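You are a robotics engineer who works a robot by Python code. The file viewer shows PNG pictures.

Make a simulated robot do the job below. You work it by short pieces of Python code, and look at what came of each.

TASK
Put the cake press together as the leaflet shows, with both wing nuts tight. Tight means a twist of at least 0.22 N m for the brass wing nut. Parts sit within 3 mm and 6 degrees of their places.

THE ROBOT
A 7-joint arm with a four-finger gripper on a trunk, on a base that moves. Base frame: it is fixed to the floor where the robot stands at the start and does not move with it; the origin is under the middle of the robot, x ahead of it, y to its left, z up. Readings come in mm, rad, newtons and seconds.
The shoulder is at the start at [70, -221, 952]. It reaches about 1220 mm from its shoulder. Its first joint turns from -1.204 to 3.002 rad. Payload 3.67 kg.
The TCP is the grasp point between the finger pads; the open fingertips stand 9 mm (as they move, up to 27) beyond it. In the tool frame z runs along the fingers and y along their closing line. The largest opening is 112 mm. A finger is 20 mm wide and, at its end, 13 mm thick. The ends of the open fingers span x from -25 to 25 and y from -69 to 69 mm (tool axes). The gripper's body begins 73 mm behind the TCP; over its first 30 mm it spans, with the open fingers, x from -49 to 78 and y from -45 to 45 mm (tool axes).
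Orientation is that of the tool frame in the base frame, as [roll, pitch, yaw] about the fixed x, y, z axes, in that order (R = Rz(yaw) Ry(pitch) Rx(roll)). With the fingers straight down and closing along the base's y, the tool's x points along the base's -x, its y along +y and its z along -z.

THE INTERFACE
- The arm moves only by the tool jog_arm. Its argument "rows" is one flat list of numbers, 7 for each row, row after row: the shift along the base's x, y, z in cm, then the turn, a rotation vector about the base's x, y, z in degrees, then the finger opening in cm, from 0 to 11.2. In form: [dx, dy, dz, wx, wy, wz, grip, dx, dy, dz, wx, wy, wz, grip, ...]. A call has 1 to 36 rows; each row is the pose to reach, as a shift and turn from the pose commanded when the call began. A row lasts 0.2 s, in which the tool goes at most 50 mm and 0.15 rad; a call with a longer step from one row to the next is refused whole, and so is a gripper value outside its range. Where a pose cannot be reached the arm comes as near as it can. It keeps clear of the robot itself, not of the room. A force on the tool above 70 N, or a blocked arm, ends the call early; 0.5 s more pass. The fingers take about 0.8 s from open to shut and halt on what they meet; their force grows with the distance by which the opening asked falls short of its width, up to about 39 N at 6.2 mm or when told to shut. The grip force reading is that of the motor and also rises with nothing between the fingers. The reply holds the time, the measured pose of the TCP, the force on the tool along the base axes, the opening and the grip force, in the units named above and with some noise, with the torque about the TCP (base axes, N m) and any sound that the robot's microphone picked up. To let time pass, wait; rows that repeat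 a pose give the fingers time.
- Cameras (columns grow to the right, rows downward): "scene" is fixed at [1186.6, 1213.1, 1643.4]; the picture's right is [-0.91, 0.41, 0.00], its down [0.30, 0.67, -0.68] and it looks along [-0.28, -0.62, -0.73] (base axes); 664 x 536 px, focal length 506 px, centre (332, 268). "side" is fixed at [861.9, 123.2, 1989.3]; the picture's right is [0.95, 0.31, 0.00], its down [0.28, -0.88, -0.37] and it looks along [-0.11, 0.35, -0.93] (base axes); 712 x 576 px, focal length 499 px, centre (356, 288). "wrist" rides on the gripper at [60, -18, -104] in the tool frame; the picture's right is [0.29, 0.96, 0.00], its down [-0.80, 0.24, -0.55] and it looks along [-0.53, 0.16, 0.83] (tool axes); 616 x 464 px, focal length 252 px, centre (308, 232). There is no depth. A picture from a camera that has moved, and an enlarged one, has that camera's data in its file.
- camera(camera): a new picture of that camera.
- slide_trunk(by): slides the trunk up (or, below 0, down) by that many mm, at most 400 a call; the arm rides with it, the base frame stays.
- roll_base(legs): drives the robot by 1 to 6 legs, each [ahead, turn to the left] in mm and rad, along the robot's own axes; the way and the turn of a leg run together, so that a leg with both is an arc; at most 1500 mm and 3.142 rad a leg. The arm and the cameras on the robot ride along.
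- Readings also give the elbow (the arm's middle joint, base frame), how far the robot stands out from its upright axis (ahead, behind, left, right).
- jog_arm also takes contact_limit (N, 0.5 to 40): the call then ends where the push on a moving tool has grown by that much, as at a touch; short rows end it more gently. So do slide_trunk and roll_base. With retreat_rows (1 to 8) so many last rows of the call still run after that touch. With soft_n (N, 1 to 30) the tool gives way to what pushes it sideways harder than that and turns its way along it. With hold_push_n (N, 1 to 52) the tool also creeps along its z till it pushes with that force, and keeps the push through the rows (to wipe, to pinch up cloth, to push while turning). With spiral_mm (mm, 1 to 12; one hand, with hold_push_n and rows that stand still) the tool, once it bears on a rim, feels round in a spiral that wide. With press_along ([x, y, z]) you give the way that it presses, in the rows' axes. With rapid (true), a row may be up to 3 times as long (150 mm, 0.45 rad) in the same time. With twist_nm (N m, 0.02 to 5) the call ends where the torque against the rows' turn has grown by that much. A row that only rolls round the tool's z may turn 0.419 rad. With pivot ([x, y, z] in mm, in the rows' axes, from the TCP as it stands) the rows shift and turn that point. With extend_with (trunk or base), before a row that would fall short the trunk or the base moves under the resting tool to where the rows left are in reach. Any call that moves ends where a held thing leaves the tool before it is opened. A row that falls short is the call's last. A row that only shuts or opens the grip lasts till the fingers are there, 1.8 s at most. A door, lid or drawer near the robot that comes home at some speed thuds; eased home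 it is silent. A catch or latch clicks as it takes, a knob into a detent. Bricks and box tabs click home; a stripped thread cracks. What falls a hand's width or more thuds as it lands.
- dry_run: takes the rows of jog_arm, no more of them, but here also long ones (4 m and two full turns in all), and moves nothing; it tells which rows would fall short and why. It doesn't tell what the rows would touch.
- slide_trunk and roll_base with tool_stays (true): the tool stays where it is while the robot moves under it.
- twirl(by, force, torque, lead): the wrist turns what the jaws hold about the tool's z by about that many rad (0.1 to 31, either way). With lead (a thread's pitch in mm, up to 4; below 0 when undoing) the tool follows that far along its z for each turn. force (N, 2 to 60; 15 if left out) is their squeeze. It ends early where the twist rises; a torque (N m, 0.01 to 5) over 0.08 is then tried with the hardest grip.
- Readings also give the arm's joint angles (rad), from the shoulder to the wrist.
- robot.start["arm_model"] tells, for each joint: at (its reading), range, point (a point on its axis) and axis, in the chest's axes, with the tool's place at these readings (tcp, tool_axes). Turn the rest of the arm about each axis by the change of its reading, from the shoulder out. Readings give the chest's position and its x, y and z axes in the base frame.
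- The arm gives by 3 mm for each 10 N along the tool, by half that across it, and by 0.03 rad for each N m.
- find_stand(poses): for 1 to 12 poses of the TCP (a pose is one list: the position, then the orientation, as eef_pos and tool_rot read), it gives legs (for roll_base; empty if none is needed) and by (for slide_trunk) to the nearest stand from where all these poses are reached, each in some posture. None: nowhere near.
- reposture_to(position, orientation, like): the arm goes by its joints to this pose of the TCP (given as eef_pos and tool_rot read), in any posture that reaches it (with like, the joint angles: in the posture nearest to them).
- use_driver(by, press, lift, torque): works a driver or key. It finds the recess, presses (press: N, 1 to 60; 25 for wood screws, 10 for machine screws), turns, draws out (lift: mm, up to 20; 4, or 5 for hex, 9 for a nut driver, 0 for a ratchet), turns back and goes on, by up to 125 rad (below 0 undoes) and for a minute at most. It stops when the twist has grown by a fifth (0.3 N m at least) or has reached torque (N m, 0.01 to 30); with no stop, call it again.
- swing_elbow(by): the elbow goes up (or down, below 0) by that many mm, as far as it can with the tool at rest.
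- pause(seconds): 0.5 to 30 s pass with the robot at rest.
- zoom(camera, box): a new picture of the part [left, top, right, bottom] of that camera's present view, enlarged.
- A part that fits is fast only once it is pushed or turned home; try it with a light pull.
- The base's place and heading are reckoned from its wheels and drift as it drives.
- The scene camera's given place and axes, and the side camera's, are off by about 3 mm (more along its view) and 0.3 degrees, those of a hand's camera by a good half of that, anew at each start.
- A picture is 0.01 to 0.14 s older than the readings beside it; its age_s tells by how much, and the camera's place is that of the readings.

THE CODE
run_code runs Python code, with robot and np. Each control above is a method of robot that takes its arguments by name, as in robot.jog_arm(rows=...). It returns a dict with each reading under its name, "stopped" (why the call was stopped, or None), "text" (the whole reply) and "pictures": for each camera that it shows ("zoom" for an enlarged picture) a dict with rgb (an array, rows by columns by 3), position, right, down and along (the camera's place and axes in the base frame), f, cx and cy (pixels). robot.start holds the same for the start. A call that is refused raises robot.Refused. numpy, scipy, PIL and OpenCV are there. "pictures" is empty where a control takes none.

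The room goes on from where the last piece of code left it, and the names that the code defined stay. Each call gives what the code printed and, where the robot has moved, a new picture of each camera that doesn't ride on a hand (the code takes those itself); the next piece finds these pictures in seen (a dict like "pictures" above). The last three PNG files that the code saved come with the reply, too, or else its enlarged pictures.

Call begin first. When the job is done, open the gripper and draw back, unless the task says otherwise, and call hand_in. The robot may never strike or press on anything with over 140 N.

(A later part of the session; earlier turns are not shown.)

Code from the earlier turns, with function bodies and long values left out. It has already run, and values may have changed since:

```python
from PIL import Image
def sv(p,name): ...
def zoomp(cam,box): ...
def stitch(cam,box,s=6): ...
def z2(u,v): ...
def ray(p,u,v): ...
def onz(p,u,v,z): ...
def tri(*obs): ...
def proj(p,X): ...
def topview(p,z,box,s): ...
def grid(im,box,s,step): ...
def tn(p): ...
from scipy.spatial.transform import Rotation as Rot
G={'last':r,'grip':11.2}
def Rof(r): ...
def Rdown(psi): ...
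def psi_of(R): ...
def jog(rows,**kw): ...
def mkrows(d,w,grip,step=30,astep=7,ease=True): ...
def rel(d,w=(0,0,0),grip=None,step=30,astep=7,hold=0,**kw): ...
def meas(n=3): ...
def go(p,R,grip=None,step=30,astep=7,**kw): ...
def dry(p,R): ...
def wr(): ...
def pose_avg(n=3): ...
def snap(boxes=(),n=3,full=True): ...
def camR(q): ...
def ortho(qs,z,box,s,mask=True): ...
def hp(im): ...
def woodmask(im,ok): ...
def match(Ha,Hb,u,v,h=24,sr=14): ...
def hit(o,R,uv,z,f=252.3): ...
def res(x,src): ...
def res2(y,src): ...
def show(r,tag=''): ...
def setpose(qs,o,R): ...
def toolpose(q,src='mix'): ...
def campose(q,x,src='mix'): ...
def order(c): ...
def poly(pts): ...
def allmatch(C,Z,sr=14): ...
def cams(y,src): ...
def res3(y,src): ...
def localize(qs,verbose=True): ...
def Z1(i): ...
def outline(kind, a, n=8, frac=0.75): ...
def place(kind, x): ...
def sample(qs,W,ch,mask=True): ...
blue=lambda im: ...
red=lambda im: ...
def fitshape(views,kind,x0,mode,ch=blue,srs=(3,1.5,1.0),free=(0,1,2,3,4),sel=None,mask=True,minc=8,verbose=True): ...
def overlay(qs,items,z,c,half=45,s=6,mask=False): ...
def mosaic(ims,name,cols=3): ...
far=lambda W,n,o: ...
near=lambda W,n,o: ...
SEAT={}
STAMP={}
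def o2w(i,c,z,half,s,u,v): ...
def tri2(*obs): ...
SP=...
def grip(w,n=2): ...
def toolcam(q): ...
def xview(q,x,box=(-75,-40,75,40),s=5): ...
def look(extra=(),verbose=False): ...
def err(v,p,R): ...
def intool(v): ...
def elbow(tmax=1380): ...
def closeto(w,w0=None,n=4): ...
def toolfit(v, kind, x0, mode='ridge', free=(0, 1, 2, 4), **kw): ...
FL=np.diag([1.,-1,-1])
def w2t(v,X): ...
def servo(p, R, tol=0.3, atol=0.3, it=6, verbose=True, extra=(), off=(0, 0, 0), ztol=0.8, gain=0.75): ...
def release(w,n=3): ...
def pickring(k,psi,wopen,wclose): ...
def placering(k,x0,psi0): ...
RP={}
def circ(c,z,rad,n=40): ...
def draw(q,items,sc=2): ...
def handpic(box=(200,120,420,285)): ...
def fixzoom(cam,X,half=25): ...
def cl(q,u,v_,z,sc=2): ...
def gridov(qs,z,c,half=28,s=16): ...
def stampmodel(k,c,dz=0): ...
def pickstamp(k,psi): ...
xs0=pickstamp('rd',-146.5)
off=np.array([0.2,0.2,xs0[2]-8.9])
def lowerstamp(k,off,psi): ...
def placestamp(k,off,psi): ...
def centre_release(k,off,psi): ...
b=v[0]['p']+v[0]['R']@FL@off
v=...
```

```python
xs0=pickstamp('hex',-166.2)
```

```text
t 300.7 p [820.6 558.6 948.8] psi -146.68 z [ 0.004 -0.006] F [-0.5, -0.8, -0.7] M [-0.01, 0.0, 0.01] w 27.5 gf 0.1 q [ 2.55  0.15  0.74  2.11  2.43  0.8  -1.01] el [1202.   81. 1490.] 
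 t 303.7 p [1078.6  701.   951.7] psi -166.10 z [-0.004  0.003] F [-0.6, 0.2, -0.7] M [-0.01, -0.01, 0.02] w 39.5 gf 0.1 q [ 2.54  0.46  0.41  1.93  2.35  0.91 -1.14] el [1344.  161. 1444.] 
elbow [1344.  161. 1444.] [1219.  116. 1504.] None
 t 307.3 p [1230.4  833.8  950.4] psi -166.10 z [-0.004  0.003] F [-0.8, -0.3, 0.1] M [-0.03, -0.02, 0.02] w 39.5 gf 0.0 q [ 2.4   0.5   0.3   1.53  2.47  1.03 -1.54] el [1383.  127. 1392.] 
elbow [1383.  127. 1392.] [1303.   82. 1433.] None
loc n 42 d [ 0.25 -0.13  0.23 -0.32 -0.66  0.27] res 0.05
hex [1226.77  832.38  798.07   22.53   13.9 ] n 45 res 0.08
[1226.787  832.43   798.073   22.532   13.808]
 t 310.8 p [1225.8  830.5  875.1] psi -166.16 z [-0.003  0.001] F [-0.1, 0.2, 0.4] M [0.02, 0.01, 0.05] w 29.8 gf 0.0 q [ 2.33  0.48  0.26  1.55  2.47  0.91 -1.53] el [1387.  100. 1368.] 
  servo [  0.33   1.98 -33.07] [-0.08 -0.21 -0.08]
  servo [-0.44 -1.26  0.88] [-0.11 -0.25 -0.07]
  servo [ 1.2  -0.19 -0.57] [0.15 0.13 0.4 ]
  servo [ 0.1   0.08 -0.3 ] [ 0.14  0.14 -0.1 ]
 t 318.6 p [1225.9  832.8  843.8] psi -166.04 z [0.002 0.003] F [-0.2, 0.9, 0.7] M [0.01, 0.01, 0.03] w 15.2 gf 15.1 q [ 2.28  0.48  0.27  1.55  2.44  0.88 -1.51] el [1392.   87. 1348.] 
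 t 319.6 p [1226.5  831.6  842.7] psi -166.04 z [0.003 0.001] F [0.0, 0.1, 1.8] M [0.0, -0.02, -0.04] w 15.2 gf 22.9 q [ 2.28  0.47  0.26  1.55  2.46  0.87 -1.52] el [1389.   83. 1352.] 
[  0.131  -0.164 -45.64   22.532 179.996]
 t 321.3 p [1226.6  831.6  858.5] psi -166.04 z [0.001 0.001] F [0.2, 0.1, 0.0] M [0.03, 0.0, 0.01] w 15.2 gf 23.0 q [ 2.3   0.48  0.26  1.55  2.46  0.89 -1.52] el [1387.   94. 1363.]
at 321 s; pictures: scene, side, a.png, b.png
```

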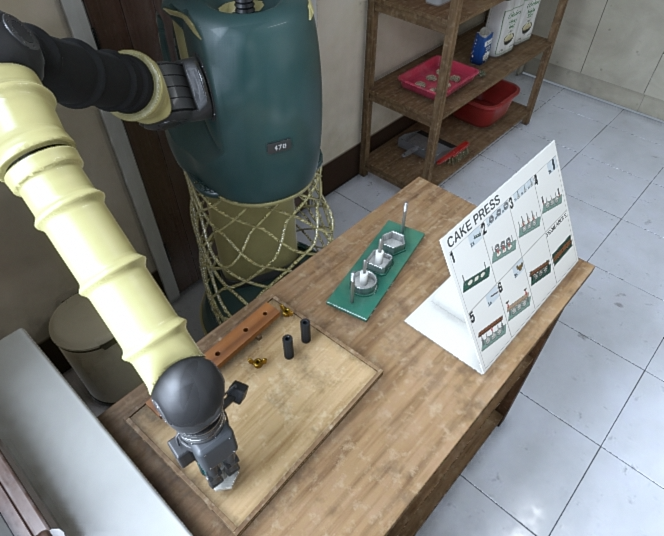

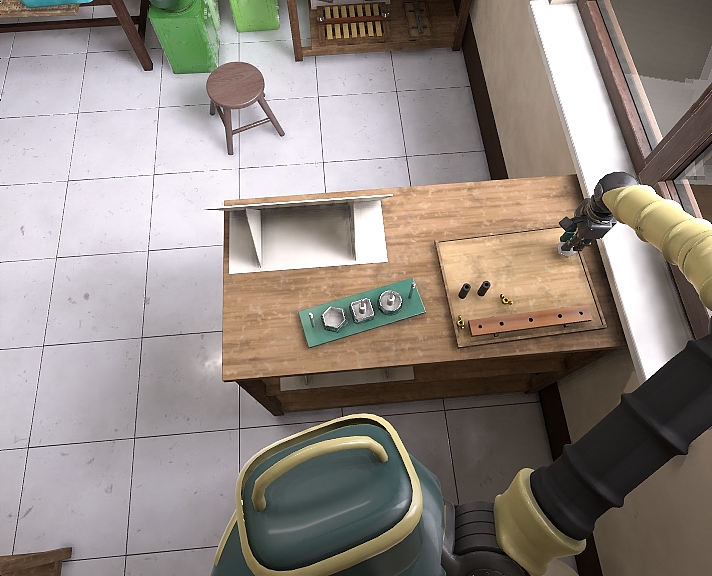

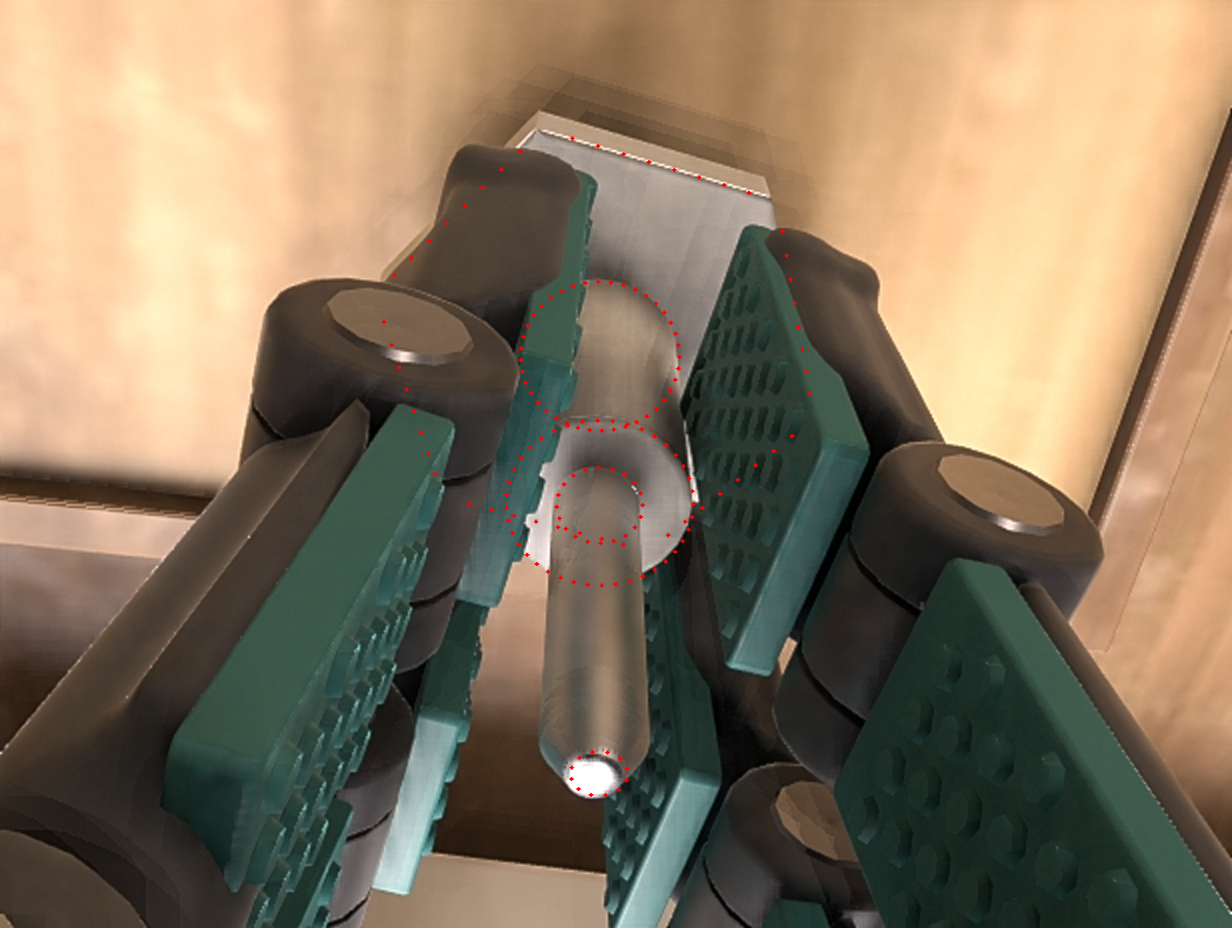

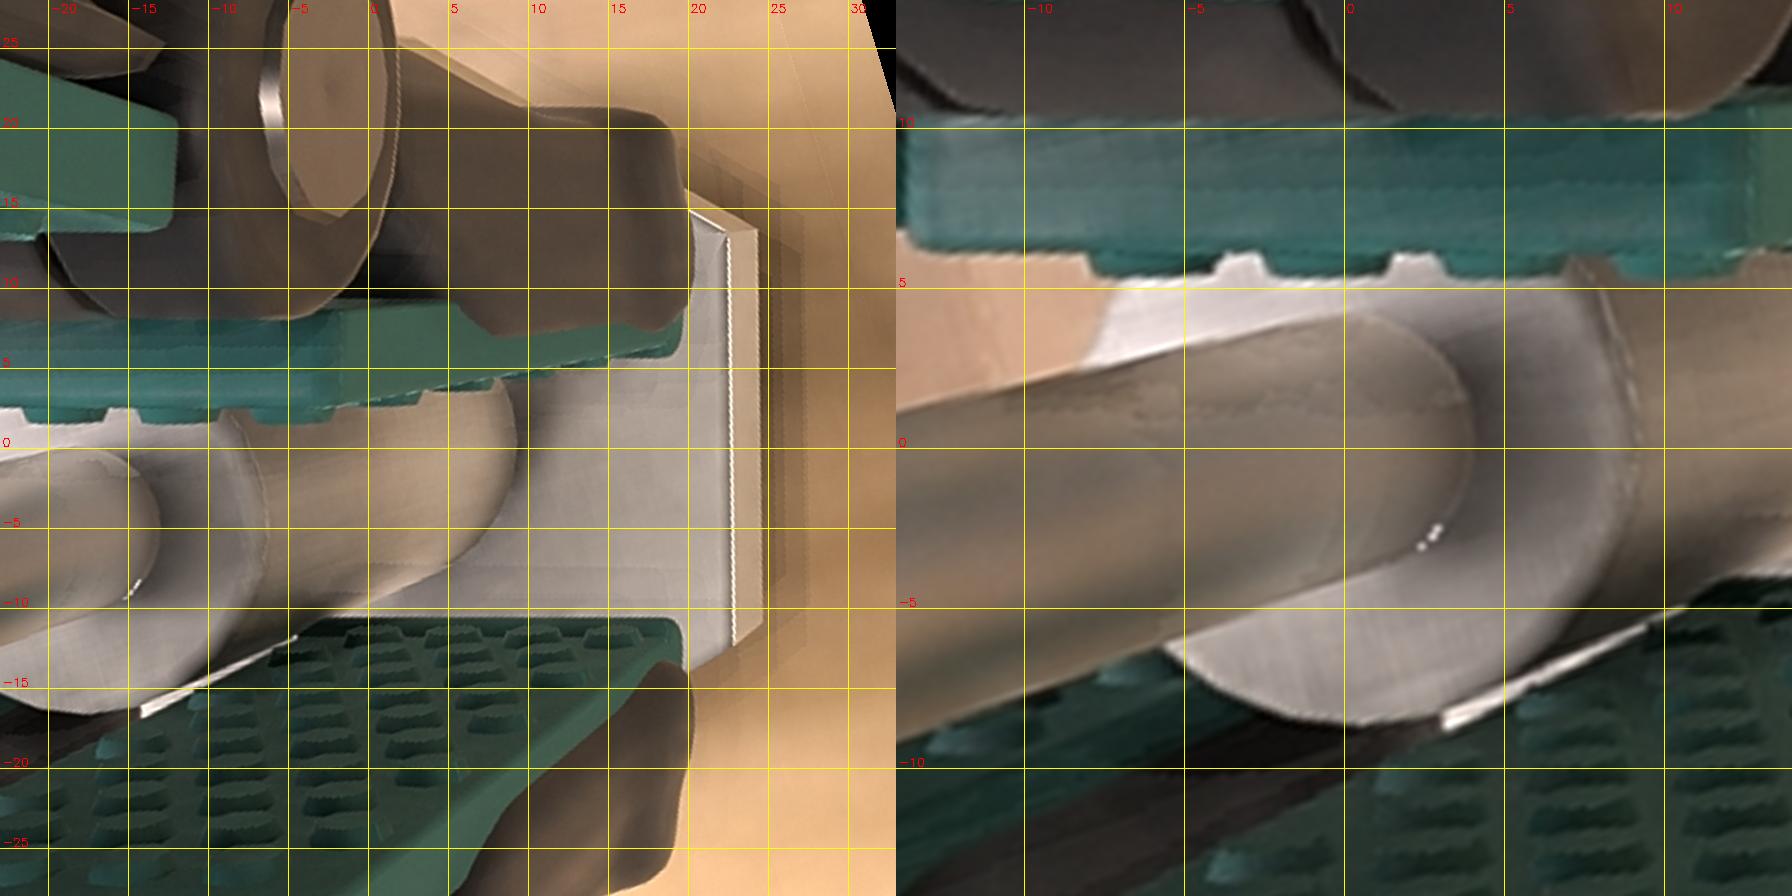

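```python
off=np.array([0.2,0.3,xs0[2]-8.7])
v=placestamp('hex',off,-147.3)
b=v[0]['p']+v[0]['R']@FL@off
if b[2]<793.6:
    v=centre_release('hex',off,-147.3)
    s=SEAT['hex']
    Image.fromarray(draw(v[-1],stampmodel('hex',[s[0],s[1],801.45,22.5,33.55]))).save('a.png')
else: sv(v[-1],'a.png')
```

```text
t 322.8 p [1227.4  833.   968. ] psi -166.04 z [0.001 0.001] F [1.3, 0.6, 0.7] M [0.01, -0.02, 0.01] w 15.2 gf 22.4 q [ 2.42  0.48  0.29  1.52  2.49  1.05 -1.54] el [1376.  133. 1403.] 
 t 328.2 p [695.5 478.3 969.2] psi -147.36 z [0.001 0.004] F [0.8, -0.1, -0.4] M [-0.01, 0.04, 0.01] w 15.2 gf 22.3 q [ 2.56 -0.01  0.97  2.08  2.47  0.82 -0.76] el [1120.   53. 1498.] 
 t 330.3 p [694.8 480.  890.3] psi -147.42 z [-0.001 -0.005] F [-0.1, 0.2, -0.4] M [0.02, -0.03, -0.02] w 15.2 gf 22.4 q [ 2.49 -0.1   0.88  2.1   2.41  0.67 -0.72] el [1087.   13. 1471.] 
  servo [  0.88   0.1  -18.65] [ 0.31 -0.1   0.04]
  servo [ 0.64  0.07 -0.04] [-0.1   0.08 -0.02]
  servo [ 0.61 -0.12  0.24] [-0.1   0.08 -0.01]
  servo [-0.35  0.14  0.38] [-0.08  0.12 -0.01]
 t 336.6 p [694.9 479.9 865.6] psi -147.25 z [0.002 0.001] F [1.1, -0.2, 0.3] M [0.0, 0.02, 0.01] w 15.2 gf 22.4 q [ 2.47 -0.13  0.86  2.11  2.37  0.62 -0.7 ] el [1073.    0. 1460.] 
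bottom [695.57  479.834 810.356] [694.891 479.057]
 t 339.3 p [693.9 478.  848. ] psi -147.25 z [0.002 0.001] F [0.7, 0.1, -1.1] M [0.01, 0.01, 0.02] w 15.2 gf 22.3 q [ 2.46 -0.15  0.84  2.11  2.36  0.6  -0.68] el [1066.  -10. 1454.] 
bottom [694.018 478.768 795.241] [694.891 479.057]
 t 341.4 p [695.4 479.2 847.2] psi -147.25 z [0.004 0.002] F [-0.1, 0.4, 0.5] M [0.01, 0.01, 0.0] w 15.2 gf 22.3 q [ 2.45 -0.16  0.84  2.11  2.35  0.59 -0.68] el [1066.   -9. 1451.] STOP:stopped in row 6: the force on the tool changed by as much as was asked; the commanded pose now lies on the row's line, as far along as the tool got
bottom [695.889 478.471 792.359] [694.891 479.057]
  servo [-1.39  0.38  0.56] [-0.15  0.13  0.  ]
  servo [0.3  0.35 0.71] [-0.1   0.08 -0.  ]
  servo [-0.2  -0.67  0.71] [-0.11  0.13 -0.02]
  servo [ 0.15 -0.   -0.39] [-0.14  0.09 -0.03]
 t 345.3 p [694.7 477.5 847.7] psi -147.25 z [0.002 0.001] F [0.5, 0.5, -0.2] M [0.02, -0.02, 0.01] w 15.2 gf 22.1 q [ 2.45 -0.15  0.84  2.11  2.35  0.6  -0.67] el [1066.  -10. 1453.] 
 t 347.9 p [695.4 478.9 848.2] psi -147.25 z [0.002 0.001] F [0.7, -0.3, -0.7] M [-0.02, 0.03, 0.02] w 27.8 gf 0.0 q [ 2.45 -0.15  0.84  2.11  2.35  0.6  -0.68] el [1068.  -12. 1453.] 
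 t 349.8 p [694.7 479.  873.5] psi -147.25 z [0.002 0.001] F [0.8, -0.7, -0.4] M [0.0, -0.02, 0.03] w 27.8 gf 0.0 q [ 2.47 -0.11  0.88  2.11  2.37  0.65 -0.68] el [1083.    2. 1463.]
at 350 s; pictures: scene, side, a.png
```

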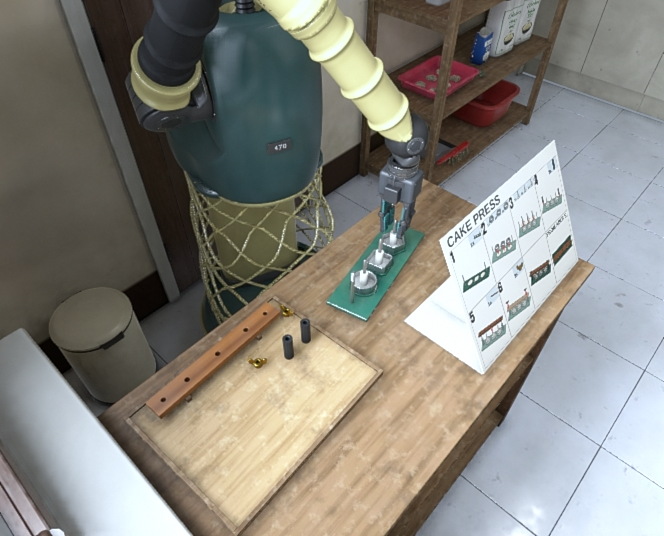

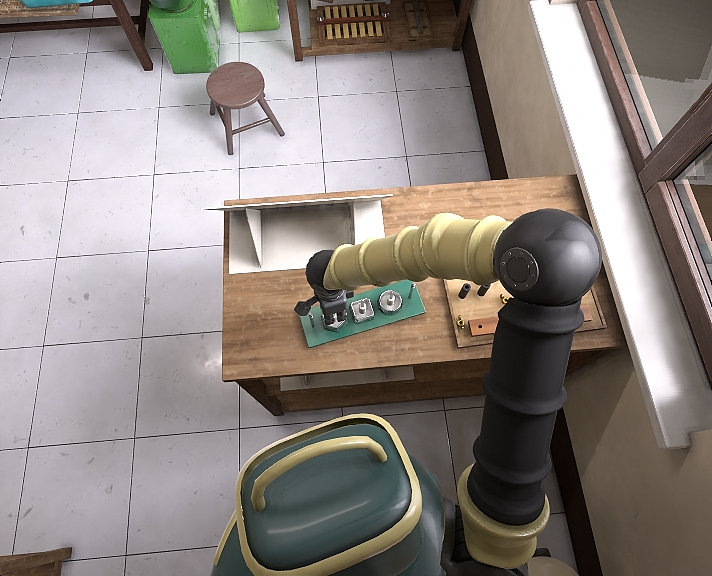

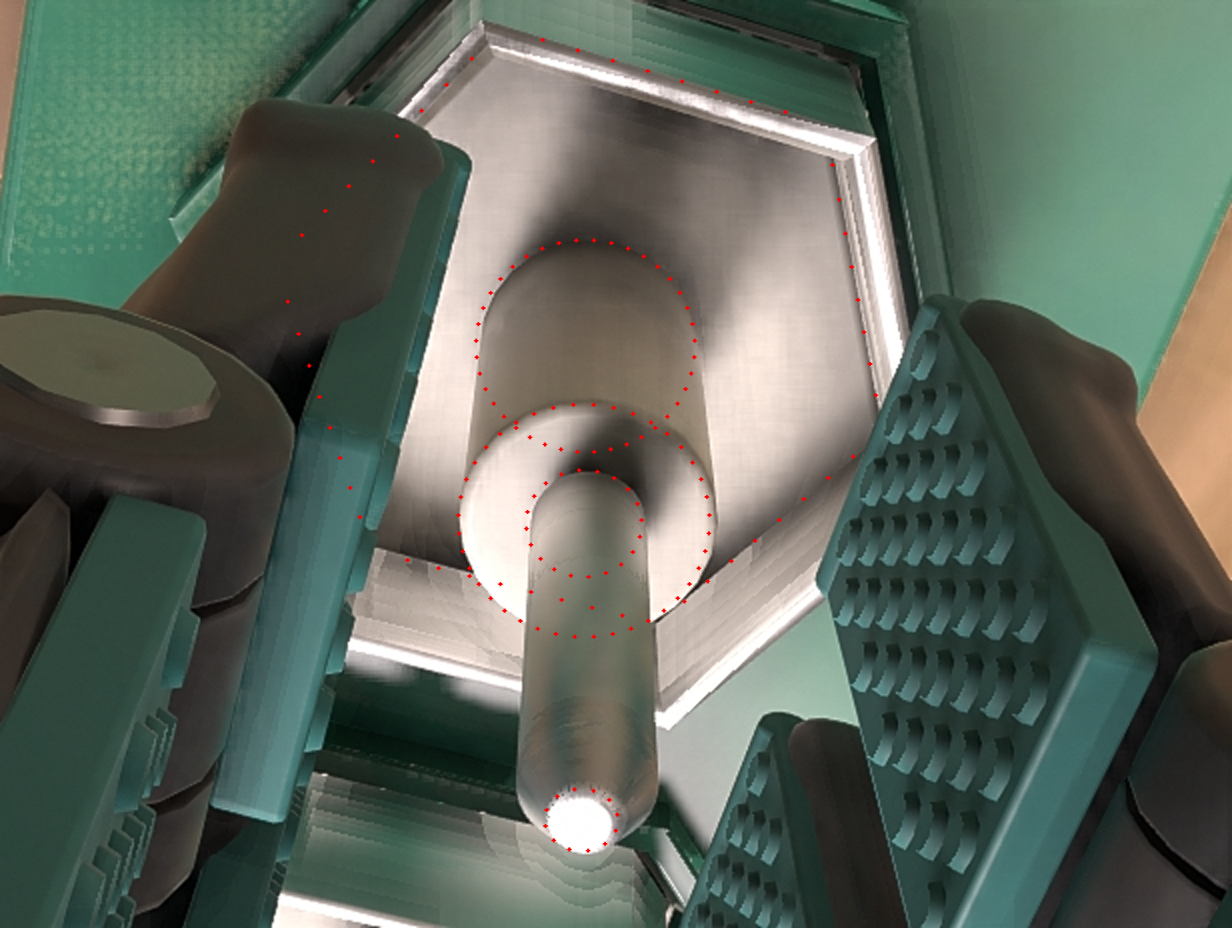

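```python
def spmodel(c): 
    return [circ(c,c[2],10),circ(c,c[2],5.2,24),circ(c,c[2]-58,10)]
def pickspacer(i,psi):
    c=SP[i]
    r=go([*G['last']['eef_pos'][:2],950],Rof(G['last']));show(r)
    r=go([c[0],c[1],950],psi,grip=40);show(r);elbow()
    v=look(verbose=True);c=fitshape([v],'rd',c,'up',ch=red,sel=far,free=(0,1),mask=False);print(SP[i])
    r=go([c[0],c[1],885],psi,grip=32,step=15);show(r)
    v=servo([c[0],c[1],878],psi,tol=.8,atol=.3,it=3,off=(0.3,.3,0))
    v=servo([c[0],c[1],845],psi,tol=.45,atol=.25,it=6,off=(0.3,.3,0))
    if G['last']['stopped']: return
    r=closeto(17);show(r)
    r=closeto(13,n=1);show(r)
    v=look()
    xs0=np.r_[w2t(v,c[:3]),c[3],0];print(xs0)
    r=rel([0,0,15],step=4);show(r)
    q=handpic((225,130,385,250))
    Image.fromarray(draw(q,spmodel(xs0))).save('a.png')
    mosaic([gridov([q],xs0[2],(0,0),14,32),gridov([q],xs0[2]-58,(0,0),14,32)],'b.png',2)
    return xs0
xs0=pickspacer(0,-156)
```

```text
t 351.5 p [694.5 477.8 948.7] psi -147.25 z [0.002 0.001] F [-0.1, 0.2, 0.4] M [-0.03, 0.0, 0.01] w 27.8 gf 0.0 q [ 2.53 -0.02  0.96  2.09  2.44  0.79 -0.74] el [1117.   42. 1487.] 
 t 354.8 p [992.3 635.6 949.6] psi -156.02 z [-0.006 -0.003] F [0.8, 0.8, -0.2] M [0.0, -0.01, -0.02] w 39.8 gf 0.1 q [ 2.53  0.44  0.56  2.08  2.27  0.9  -1.06] el [1335.  150. 1451.] 
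loc n 118 d [-0.11 -0.2   0.29  0.86  0.5  -0.63] res 0.03
rd [991.4  634.58 847.44   9.9    0.  ] n 23 res 0.07
[991.385 634.526 847.443   9.899   0.   ]
 t 356.8 p [990.6 632.9 884.8] psi -156.07 z [0.001 0.005] F [0.2, -0.3, -0.6] M [-0.01, 0.0, 0.0] w 32.1 gf 0.1 q [ 2.46  0.39  0.51  2.1   2.2   0.78 -1.  ] el [1326.  110. 1432.] 
  servo [ 0.8   1.33 -6.88] [-0.36  0.04  0.05]
  servo [ 0.62 -0.32 -0.56] [-0.36  0.01  0.06]
  servo [ 0.38 -0.48  0.19] [0.35 0.31 0.05]
  servo [-0.22  0.32 -0.39] [ 0.17 -0.26 -0.01]
  servo [ -0.19   0.26 -33.32] [ 0.18 -0.25 -0.01]
  servo [ 0.12 -0.61  1.38] [-0.31  0.03  0.01]
  servo [ 0.41  0.11 -0.39] [-0.27  0.01  0.01]
  servo [ 0.04 -0.15 -0.23] [ 0.43  0.19 -0.01]
  servo [-0.35  0.13 -0.26] [ 0.06 -0.02 -0.03]
 t 367.7 p [991.5 635.1 845.4] psi -156.13 z [-0.001 -0.002] F [-0.1, 0.5, -0.6] M [-0.01, -0.03, 0.0] w 17.4 gf 0.1 q [ 2.4   0.37  0.49  2.09  2.14  0.72 -0.97] el [1330.   87. 1413.] 
 t 368.7 p [991.9 635.4 845.1] psi -156.13 z [-0.002 -0.001] F [-1.4, 0.2, -0.5] M [0.0, -0.02, -0.02] w 15.9 gf 16.8 q [ 2.4   0.37  0.49  2.09  2.14  0.72 -0.97] el [1331.   85. 1412.] 
[0.672 0.199 2.384 9.899 0.   ]
 t 370.6 p [991.8 634.5 859.8] psi -155.96 z [-0.003 -0.002] F [0.3, 0.8, -0.2] M [-0.01, -0.01, 0.02] w 15.9 gf 16.8 q [ 2.42  0.38  0.5   2.1   2.17  0.74 -0.99] el [1329.   94. 1420.]
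at 371 s; pictures: scene, side, a.png, b.png
```

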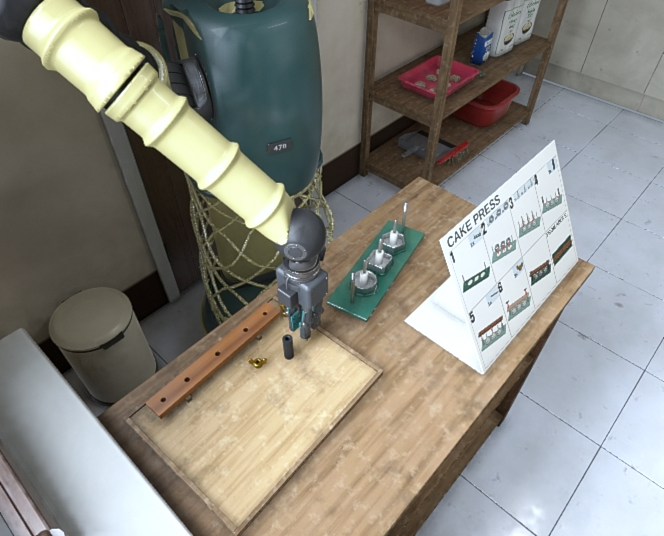

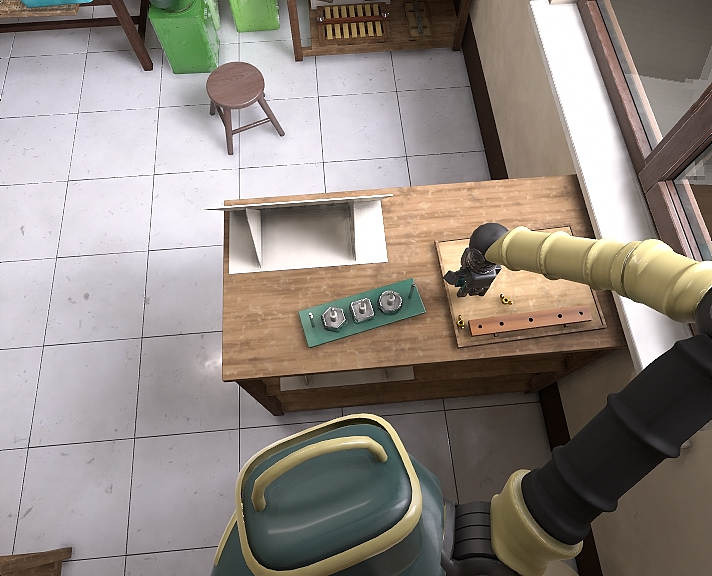

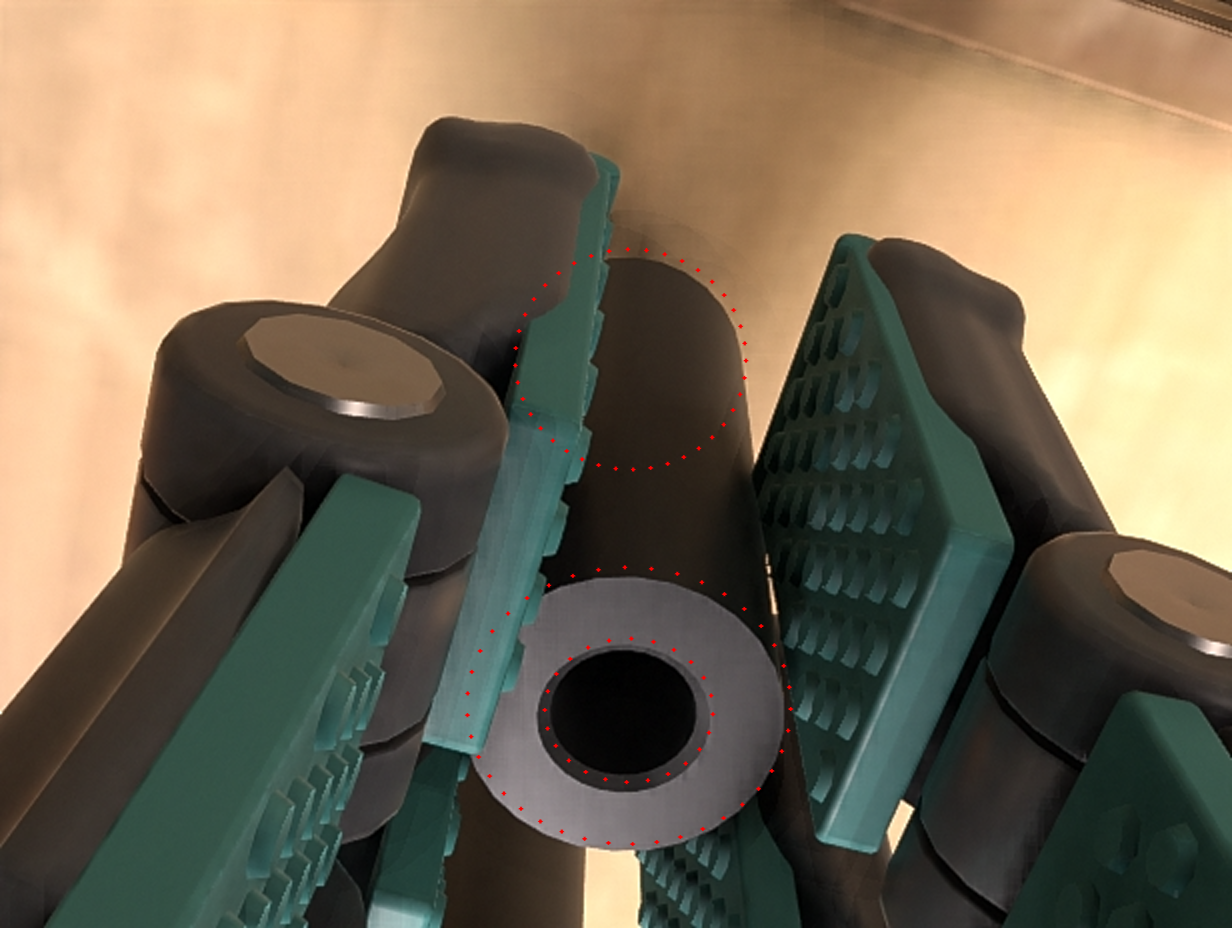

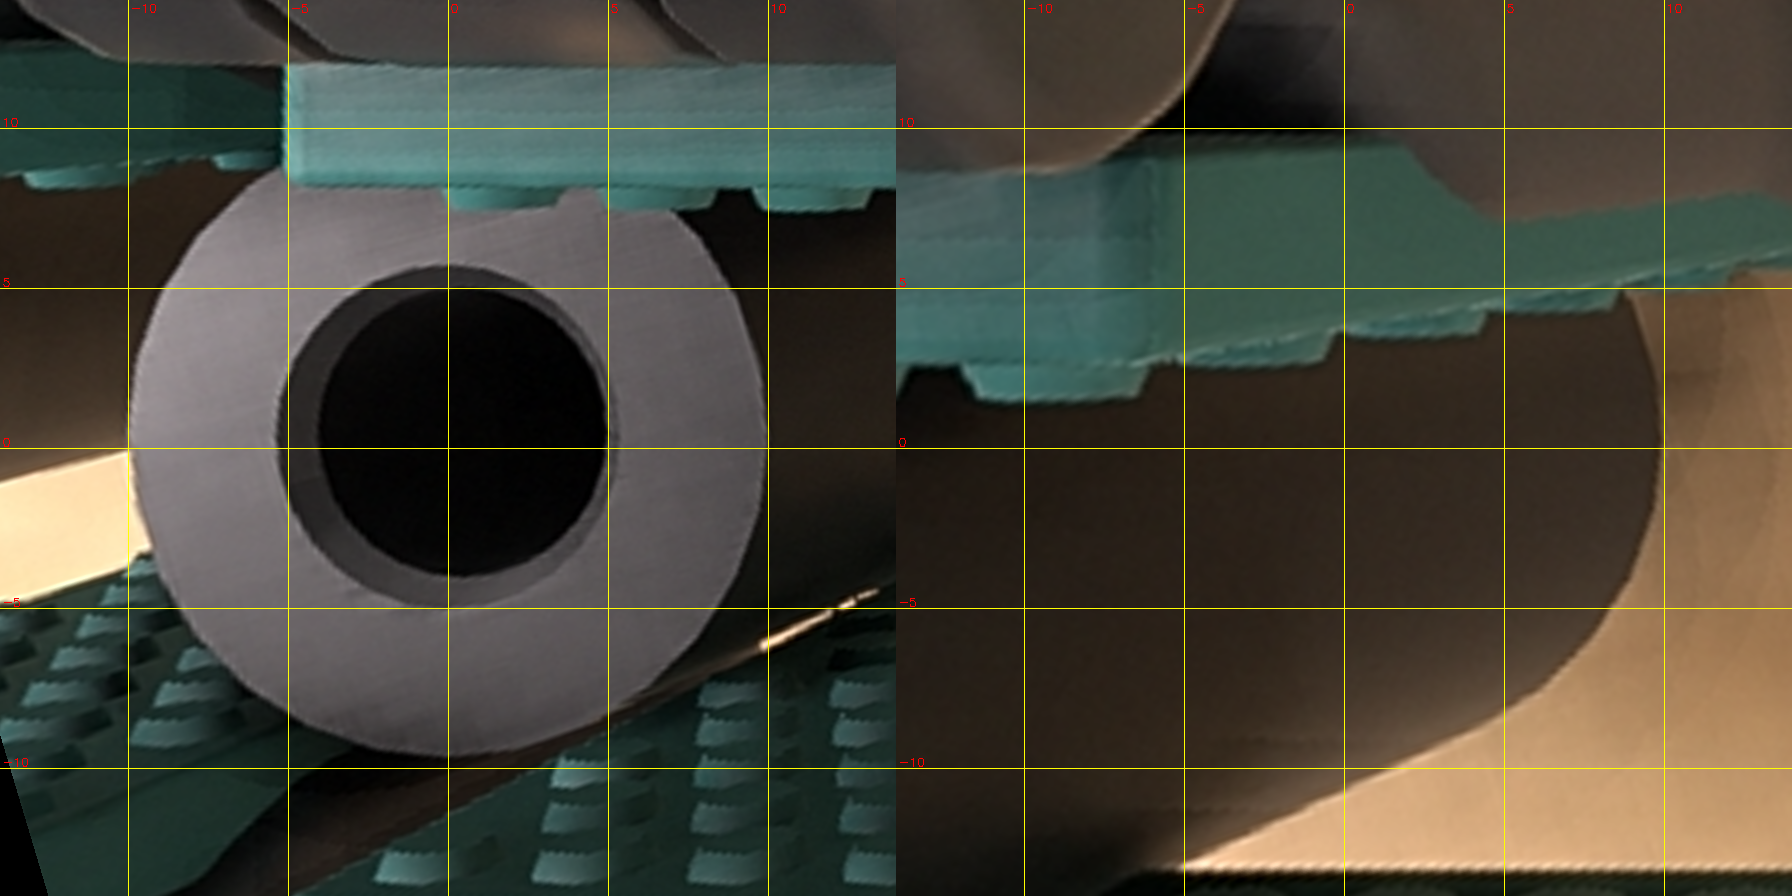

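```python
POST={'H':np.array([649.6,448.96,888.4]),'R':np.array([863.0,590.4,888.4])}
off=np.array([0,0.35,xs0[2]-58])
def overpost(k,psi,z=985):
    s=POST[k]
    r=go([*G['last']['eef_pos'][:2],z],Rof(G['last']));show(r)
    r=go([s[0],s[1],z],psi);show(r)
    v=look(extra=[[255,110,360,190]],verbose=True)
    Image.fromarray(draw(v[-1],[circ(s,s[2],3,20),circ(s,792,4,20)])).save('a.png')
    return v
v=overpost('H',-146.5)
```

```text
t 372.5 p [991.6 634.6 985.6] psi -155.96 z [-0.003 -0.003] F [0.4, 0.0, 0.1] M [-0.01, 0.02, -0.03] w 15.9 gf 16.5 q [ 2.57  0.46  0.59  2.06  2.31  0.97 -1.08] el [1338.  169. 1460.] 
 t 376.0 p [651.5 448.2 986.3] psi -146.73 z [0.004 0.003] F [0.1, 0.1, 1.2] M [0.02, 0.04, -0.02] w 15.9 gf 16.3 q [ 2.55 -0.04  1.07  2.04  2.47  0.87 -0.68] el [1098.   43. 1495.] 
loc n 101 d [ 0.21  0.25 -0.72 -0.09  0.24 -1.71] res 0.03
at 376 s; pictures: scene, side, a.png
```

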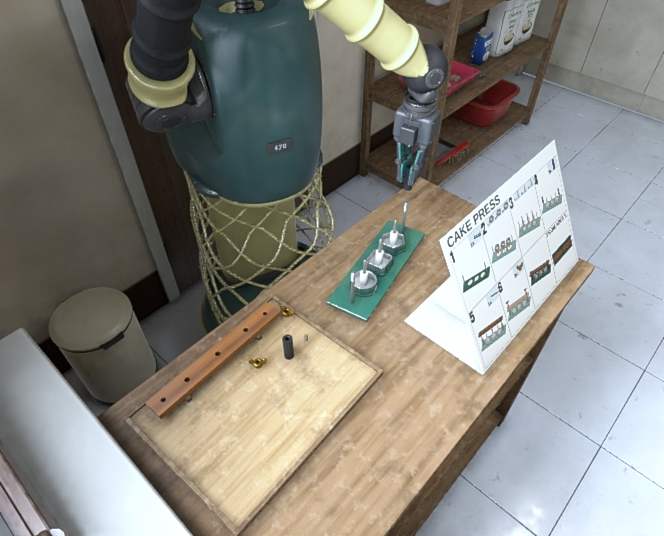

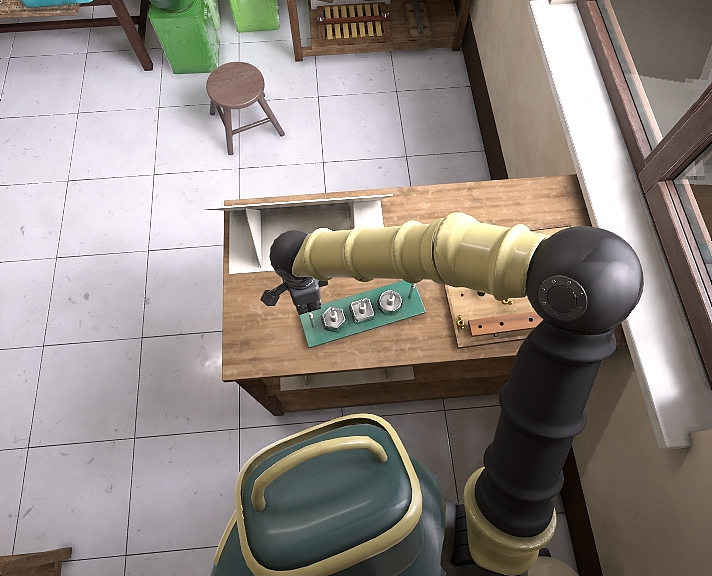

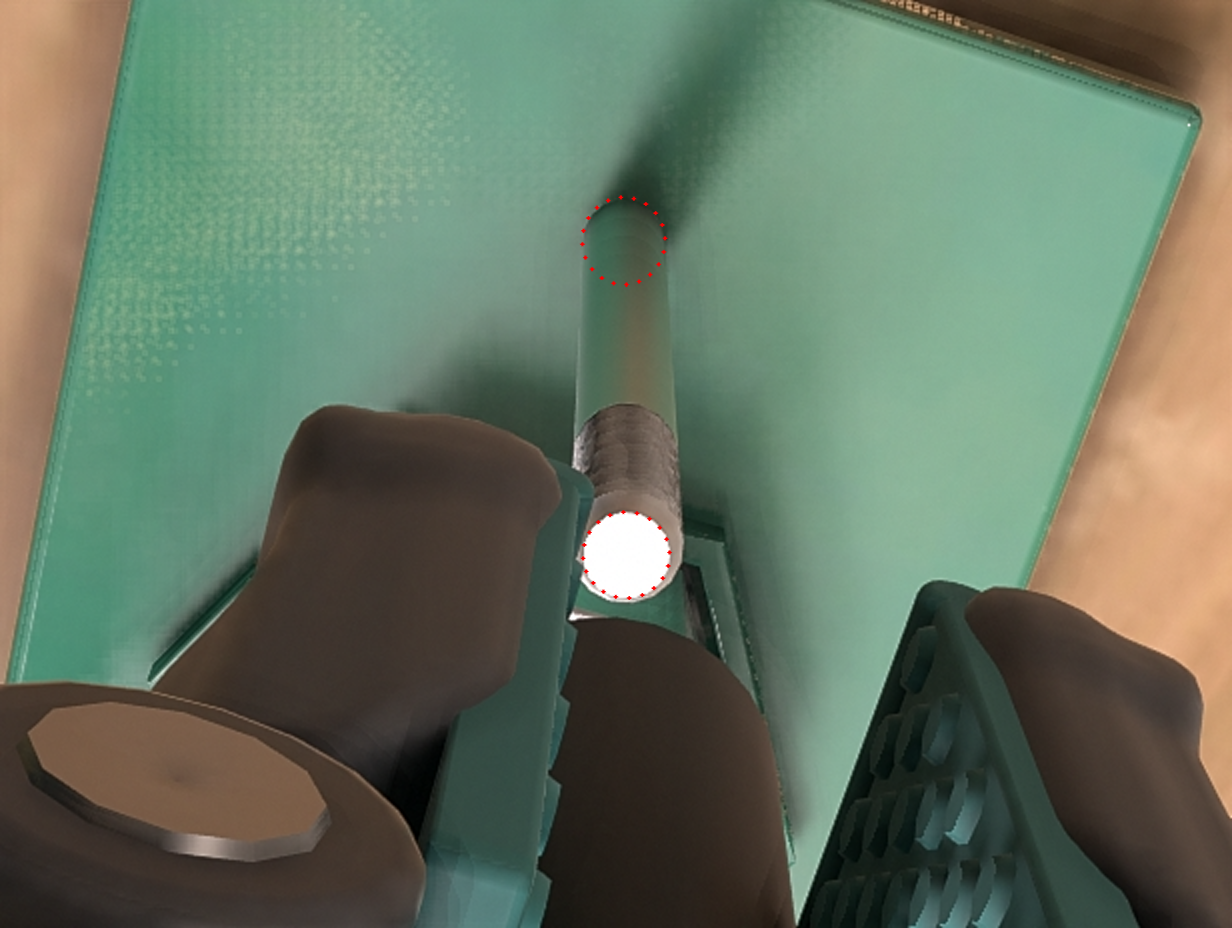

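```python
def slide(s,psi,off,zend,top=888.4,steps=(8,12,16,20,20,20,20),lim=5):
    R=Rdown(psi)
    for st in list(steps)+[20]*3:
        v=look();b=v[0]['p']+v[0]['R']@FL@off
        m=v[0]['p']+v[0]['R']@FL@(off+[0,0,np.clip((top-b[2])/2,0,29)])
        w=Rot.from_matrix(R@v[0]['R'].T).as_rotvec(degrees=True)
        print('  bottom',b.round(2),'e',(s[:2]-m[:2]).round(2),'w',w.round(2))
        if b[2]<zend+5:
            r=rel([*(s[:2]-m[:2])*.5,zend-2-b[2]],step=.7,contact_limit=lim);show(r);break
        dz=min(st,b[2]-zend-3.5)
        gw=0.6 if np.abs(w).max()>0.3 else 0
        dd=np.r_[(s[:2]-m[:2])*.6,-dz]-np.cross(np.radians(gw*w),m-v[0]['p'])
        r=rel(dd,gw*w,step=1.0 if b[2]>top-3 else 2.5,contact_limit=lim);show(r)
        if r['stopped']: break
    v=look();b=v[0]['p']+v[0]['R']@FL@off;print('  end',b.round(2))
    return v,b
s=POST['H']
v=servo([s[0],s[1],891],-146.5,off=off,it=10,tol=0.45)
if np.hypot(*G['err'][0][:2])<0.7 and not G['last']['stopped']:
    v,b=slide(s,-146.5,off,792)
sv(v[-1],'a.png')
```

```text
servo [ -1.23   0.49 -38.25] [-0.21  0.23  0.21]
  servo [ 0.28 -0.78 -0.85] [-0.18  0.1  -0.3 ]
  servo [ 0.35 -0.57  0.09] [ 0.08 -0.01  0.03]
  servo [ 0.41 -0.5  -0.01] [ 0.08 -0.01  0.03]
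  servo [-0.1   0.77  0.17] [0.07 0.   0.04]
  servo [0.79 0.21 0.24] [0.08 0.03 0.05]
  servo [ 0.05 -0.22  0.04] [0.08 0.06 0.05]
  bottom [649.5  449.17 890.9 ] e [ 0.1  -0.21] w [0.08 0.06 0.05]
 t 386.9 p [650.5 450.1 939.1] psi -146.62 z [ 0.001 -0.001] F [-0.3, 0.5, -0.1] M [0.03, 0.02, -0.01] w 15.9 gf 16.6 q [ 2.51 -0.09  1.03  2.06  2.42  0.79 -0.66] el [1084.   21. 1482.] 
  bottom [649.74 449.52 883.43] e [-0.14 -0.56] w [0.08 0.04 0.05]
 t 389.1 p [649.8 448.8 926.9] psi -146.62 z [ 0.002 -0.003] F [-1.6, -0.1, -0.2] M [-0.04, 0.04, -0.02] w 15.9 gf 16.1 q [ 2.5  -0.11  1.01  2.06  2.42  0.76 -0.65] el [1079.   15. 1476.] 
  bottom [650.31 449.27 871.36] e [-0.7  -0.32] w [0.05 0.04 0.06]
 t 391.4 p [649.3 449.4 910.6] psi -146.62 z [ 0.001 -0.001] F [-0.2, -0.2, -0.2] M [0.03, -0.02, 0.02] w 15.9 gf 16.2 q [ 2.49 -0.13  1.    2.07  2.4   0.74 -0.64] el [1072.    5. 1470.] 
  bottom [649.46 448.68 855.23] e [0.17 0.25] w [0.1  0.08 0.09]
 t 394.1 p [650.2 449.  891. ] psi -146.62 z [ 0.001 -0.001] F [-0.6, -0.3, -0.7] M [0.0, 0.04, -0.01] w 15.9 gf 16.4 q [ 2.48 -0.15  0.97  2.07  2.39  0.7  -0.63] el [1058.    2. 1463.] 
  bottom [649.39 449.09 834.55] e [ 0.22 -0.18] w [0.09 0.02 0.08]
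 t 397.3 p [648.3 447.8 871.3] psi -146.45 z [-0.001 -0.002] F [0.3, 0.1, -0.4] M [-0.01, -0.01, 0.0] w 15.9 gf 16.5 q [ 2.46 -0.18  0.95  2.08  2.37  0.66 -0.61] el [1048.   -9. 1450.] 
  bottom [649.14 448.73 814.99] e [0.49 0.2 ] w [0.05 0.07 0.01]
 t 399.9 p [649.8 448.6 849.6] psi -146.56 z [ 0.001 -0.001] F [0.4, 0.3, -0.6] M [-0.01, -0.01, -0.02] w 15.9 gf 16.3 q [ 2.42 -0.19  0.94  2.08  2.3   0.65 -0.56] el [1050.  -24. 1439.] 
  bottom [649.44 448.37 795.08] e [0.19 0.6 ] w [-0.01  0.07  0.08]
 t 402.9 p [652.1 448.9 848.6] psi -146.56 z [ 0.003 -0.   ] F [-0.2, -0.8, 1.4] M [0.0, 0.02, -0.01] w 15.9 gf 16.3 q [ 2.42 -0.19  0.94  2.08  2.29  0.65 -0.56] el [1049.  -28. 1439.] STOP:stopped in row 10: the force on the tool changed by as much as was asked; the commanded pose now lies on the row's line, as far along as the tool got
  end [650.15 448.83 792.51]
at 403 s; pictures: scene, side, a.png
```

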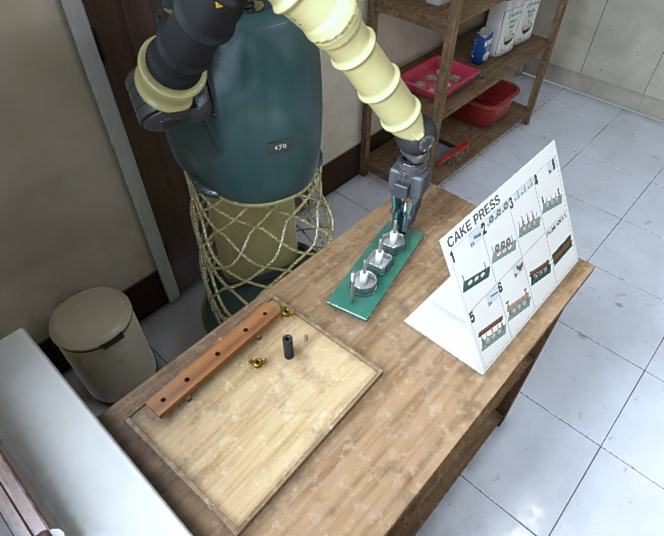

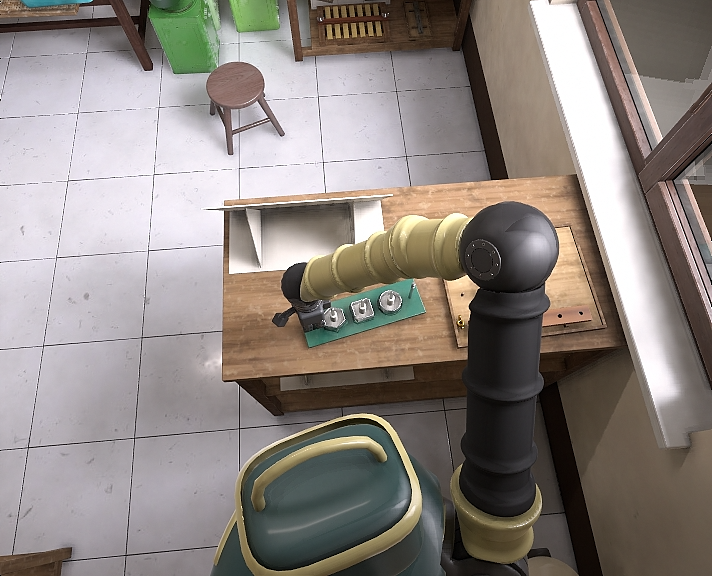

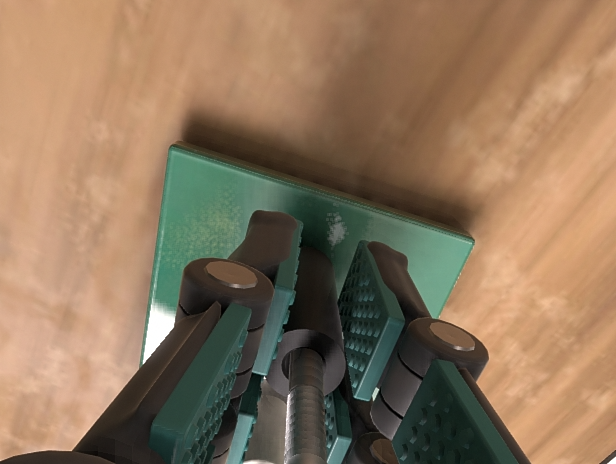

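```python
r=release(30);show(r)
r=rel([0,0,30],step=6);show(r)
zz=fixzoom('scene',[1000,640,800],45)
xs0=pickspacer(1,-156)
sv(zz,'c.png')
```

```text
t 404.7 p [652.6 448.6 848.4] psi -146.56 z [ 0.001 -0.001] F [0.4, 0.8, 0.1] M [0.01, -0.01, 0.01] w 30.1 gf 0.1 q [ 2.42 -0.19  0.94  2.08  2.29  0.65 -0.56] el [1052.  -26. 1435.] 
 t 406.5 p [650.2 447.  878.4] psi -146.56 z [ 0.001 -0.001] F [-1.0, 0.0, 0.3] M [-0.01, 0.0, -0.02] w 30.1 gf 0.0 q [ 2.43 -0.14  0.98  2.08  2.31  0.7  -0.57] el [1071.  -16. 1449.] 
 t 407.9 p [649.5 448.6 949.7] psi -146.51 z [ 0. -0.] F [0.2, -0.7, -0.2] M [-0.01, -0.04, -0.04] w 30.1 gf 0.2 q [ 2.48 -0.06  1.06  2.06  2.39  0.84 -0.63] el [1102.   18. 1469.] 
 t 411.7 p [1038.9  654.5  950.4] psi -155.96 z [-0.003 -0.002] F [0.5, 0.0, 0.5] M [0.04, 0.0, -0.01] w 40.1 gf 0.1 q [ 2.49  0.56  0.59  2.04  2.18  1.   -1.09] el [1387.  172. 1414.] 
elbow [1387.  172. 1414.] [1241.  140. 1509.] None
loc n 49 d [ 0.22  0.01  0.32  0.12 -0.42  0.69] res 0.04
rd [1037.08  654.68  847.36    9.94    0.  ] n 24 res 0.05
[1037.082  654.714  847.356    9.935    0.   ]
 t 415.3 p [1036.7  654.4  885.1] psi -155.96 z [-0.002 -0.001] F [0.6, 0.0, -0.2] M [0.02, -0.01, -0.02] w 32.2 gf 0.1 q [ 2.54  0.28  0.31  2.06  2.46  0.66 -1.32] el [1272.  108. 1468.] 
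  servo [ 0.56  0.   -6.71] [ 0.08 -0.08 -0.17]
  servo [0.06 0.2  0.58] [ 0.09 -0.07 -0.16]
  servo [  0.15   0.2  -32.5 ] [ 0.08 -0.07 -0.17]
  servo [-1.23  0.39  0.13] [-0.04  0.01  0.22]
  servo [-0.58 -0.21  0.17] [-0.01  0.05  0.2 ]
  servo [ 0.51  0.18 -0.61] [-0.05  0.06  0.17]
  servo [ 0.25  0.04 -0.25] [-0.05  0.05  0.19]
 t 424.3 p [1036.6  655.6  844.2] psi -155.84 z [-0.001 -0.002] F [-0.3, 1.1, -1.3] M [-0.03, 0.0, 0.02] w 17.0 gf 0.1 q [ 2.48  0.25  0.28  2.06  2.43  0.58 -1.3 ] el [1274.   80. 1449.] 
 t 425.1 p [1037.   655.8  844.3] psi -155.84 z [-0.001 -0.002] F [-0.4, 0.5, 0.5] M [-0.01, -0.02, -0.01] w 15.9 gf 17.3 q [ 2.48  0.25  0.29  2.06  2.44  0.59 -1.3 ] el [1275.   78. 1453.] 
[0.113 1.013 2.095 9.935 0.   ]
 t 426.9 p [1036.8  654.   858.9] psi -155.84 z [-0.001 -0.002] F [-0.2, 0.0, 0.3] M [-0.02, -0.02, -0.02] w 15.9 gf 17.3 q [ 2.5   0.26  0.3   2.06  2.44  0.61 -1.3 ] el [1275.   92. 1454.]
at 427 s; pictures: scene, side, a.png, b.png, c.png
```

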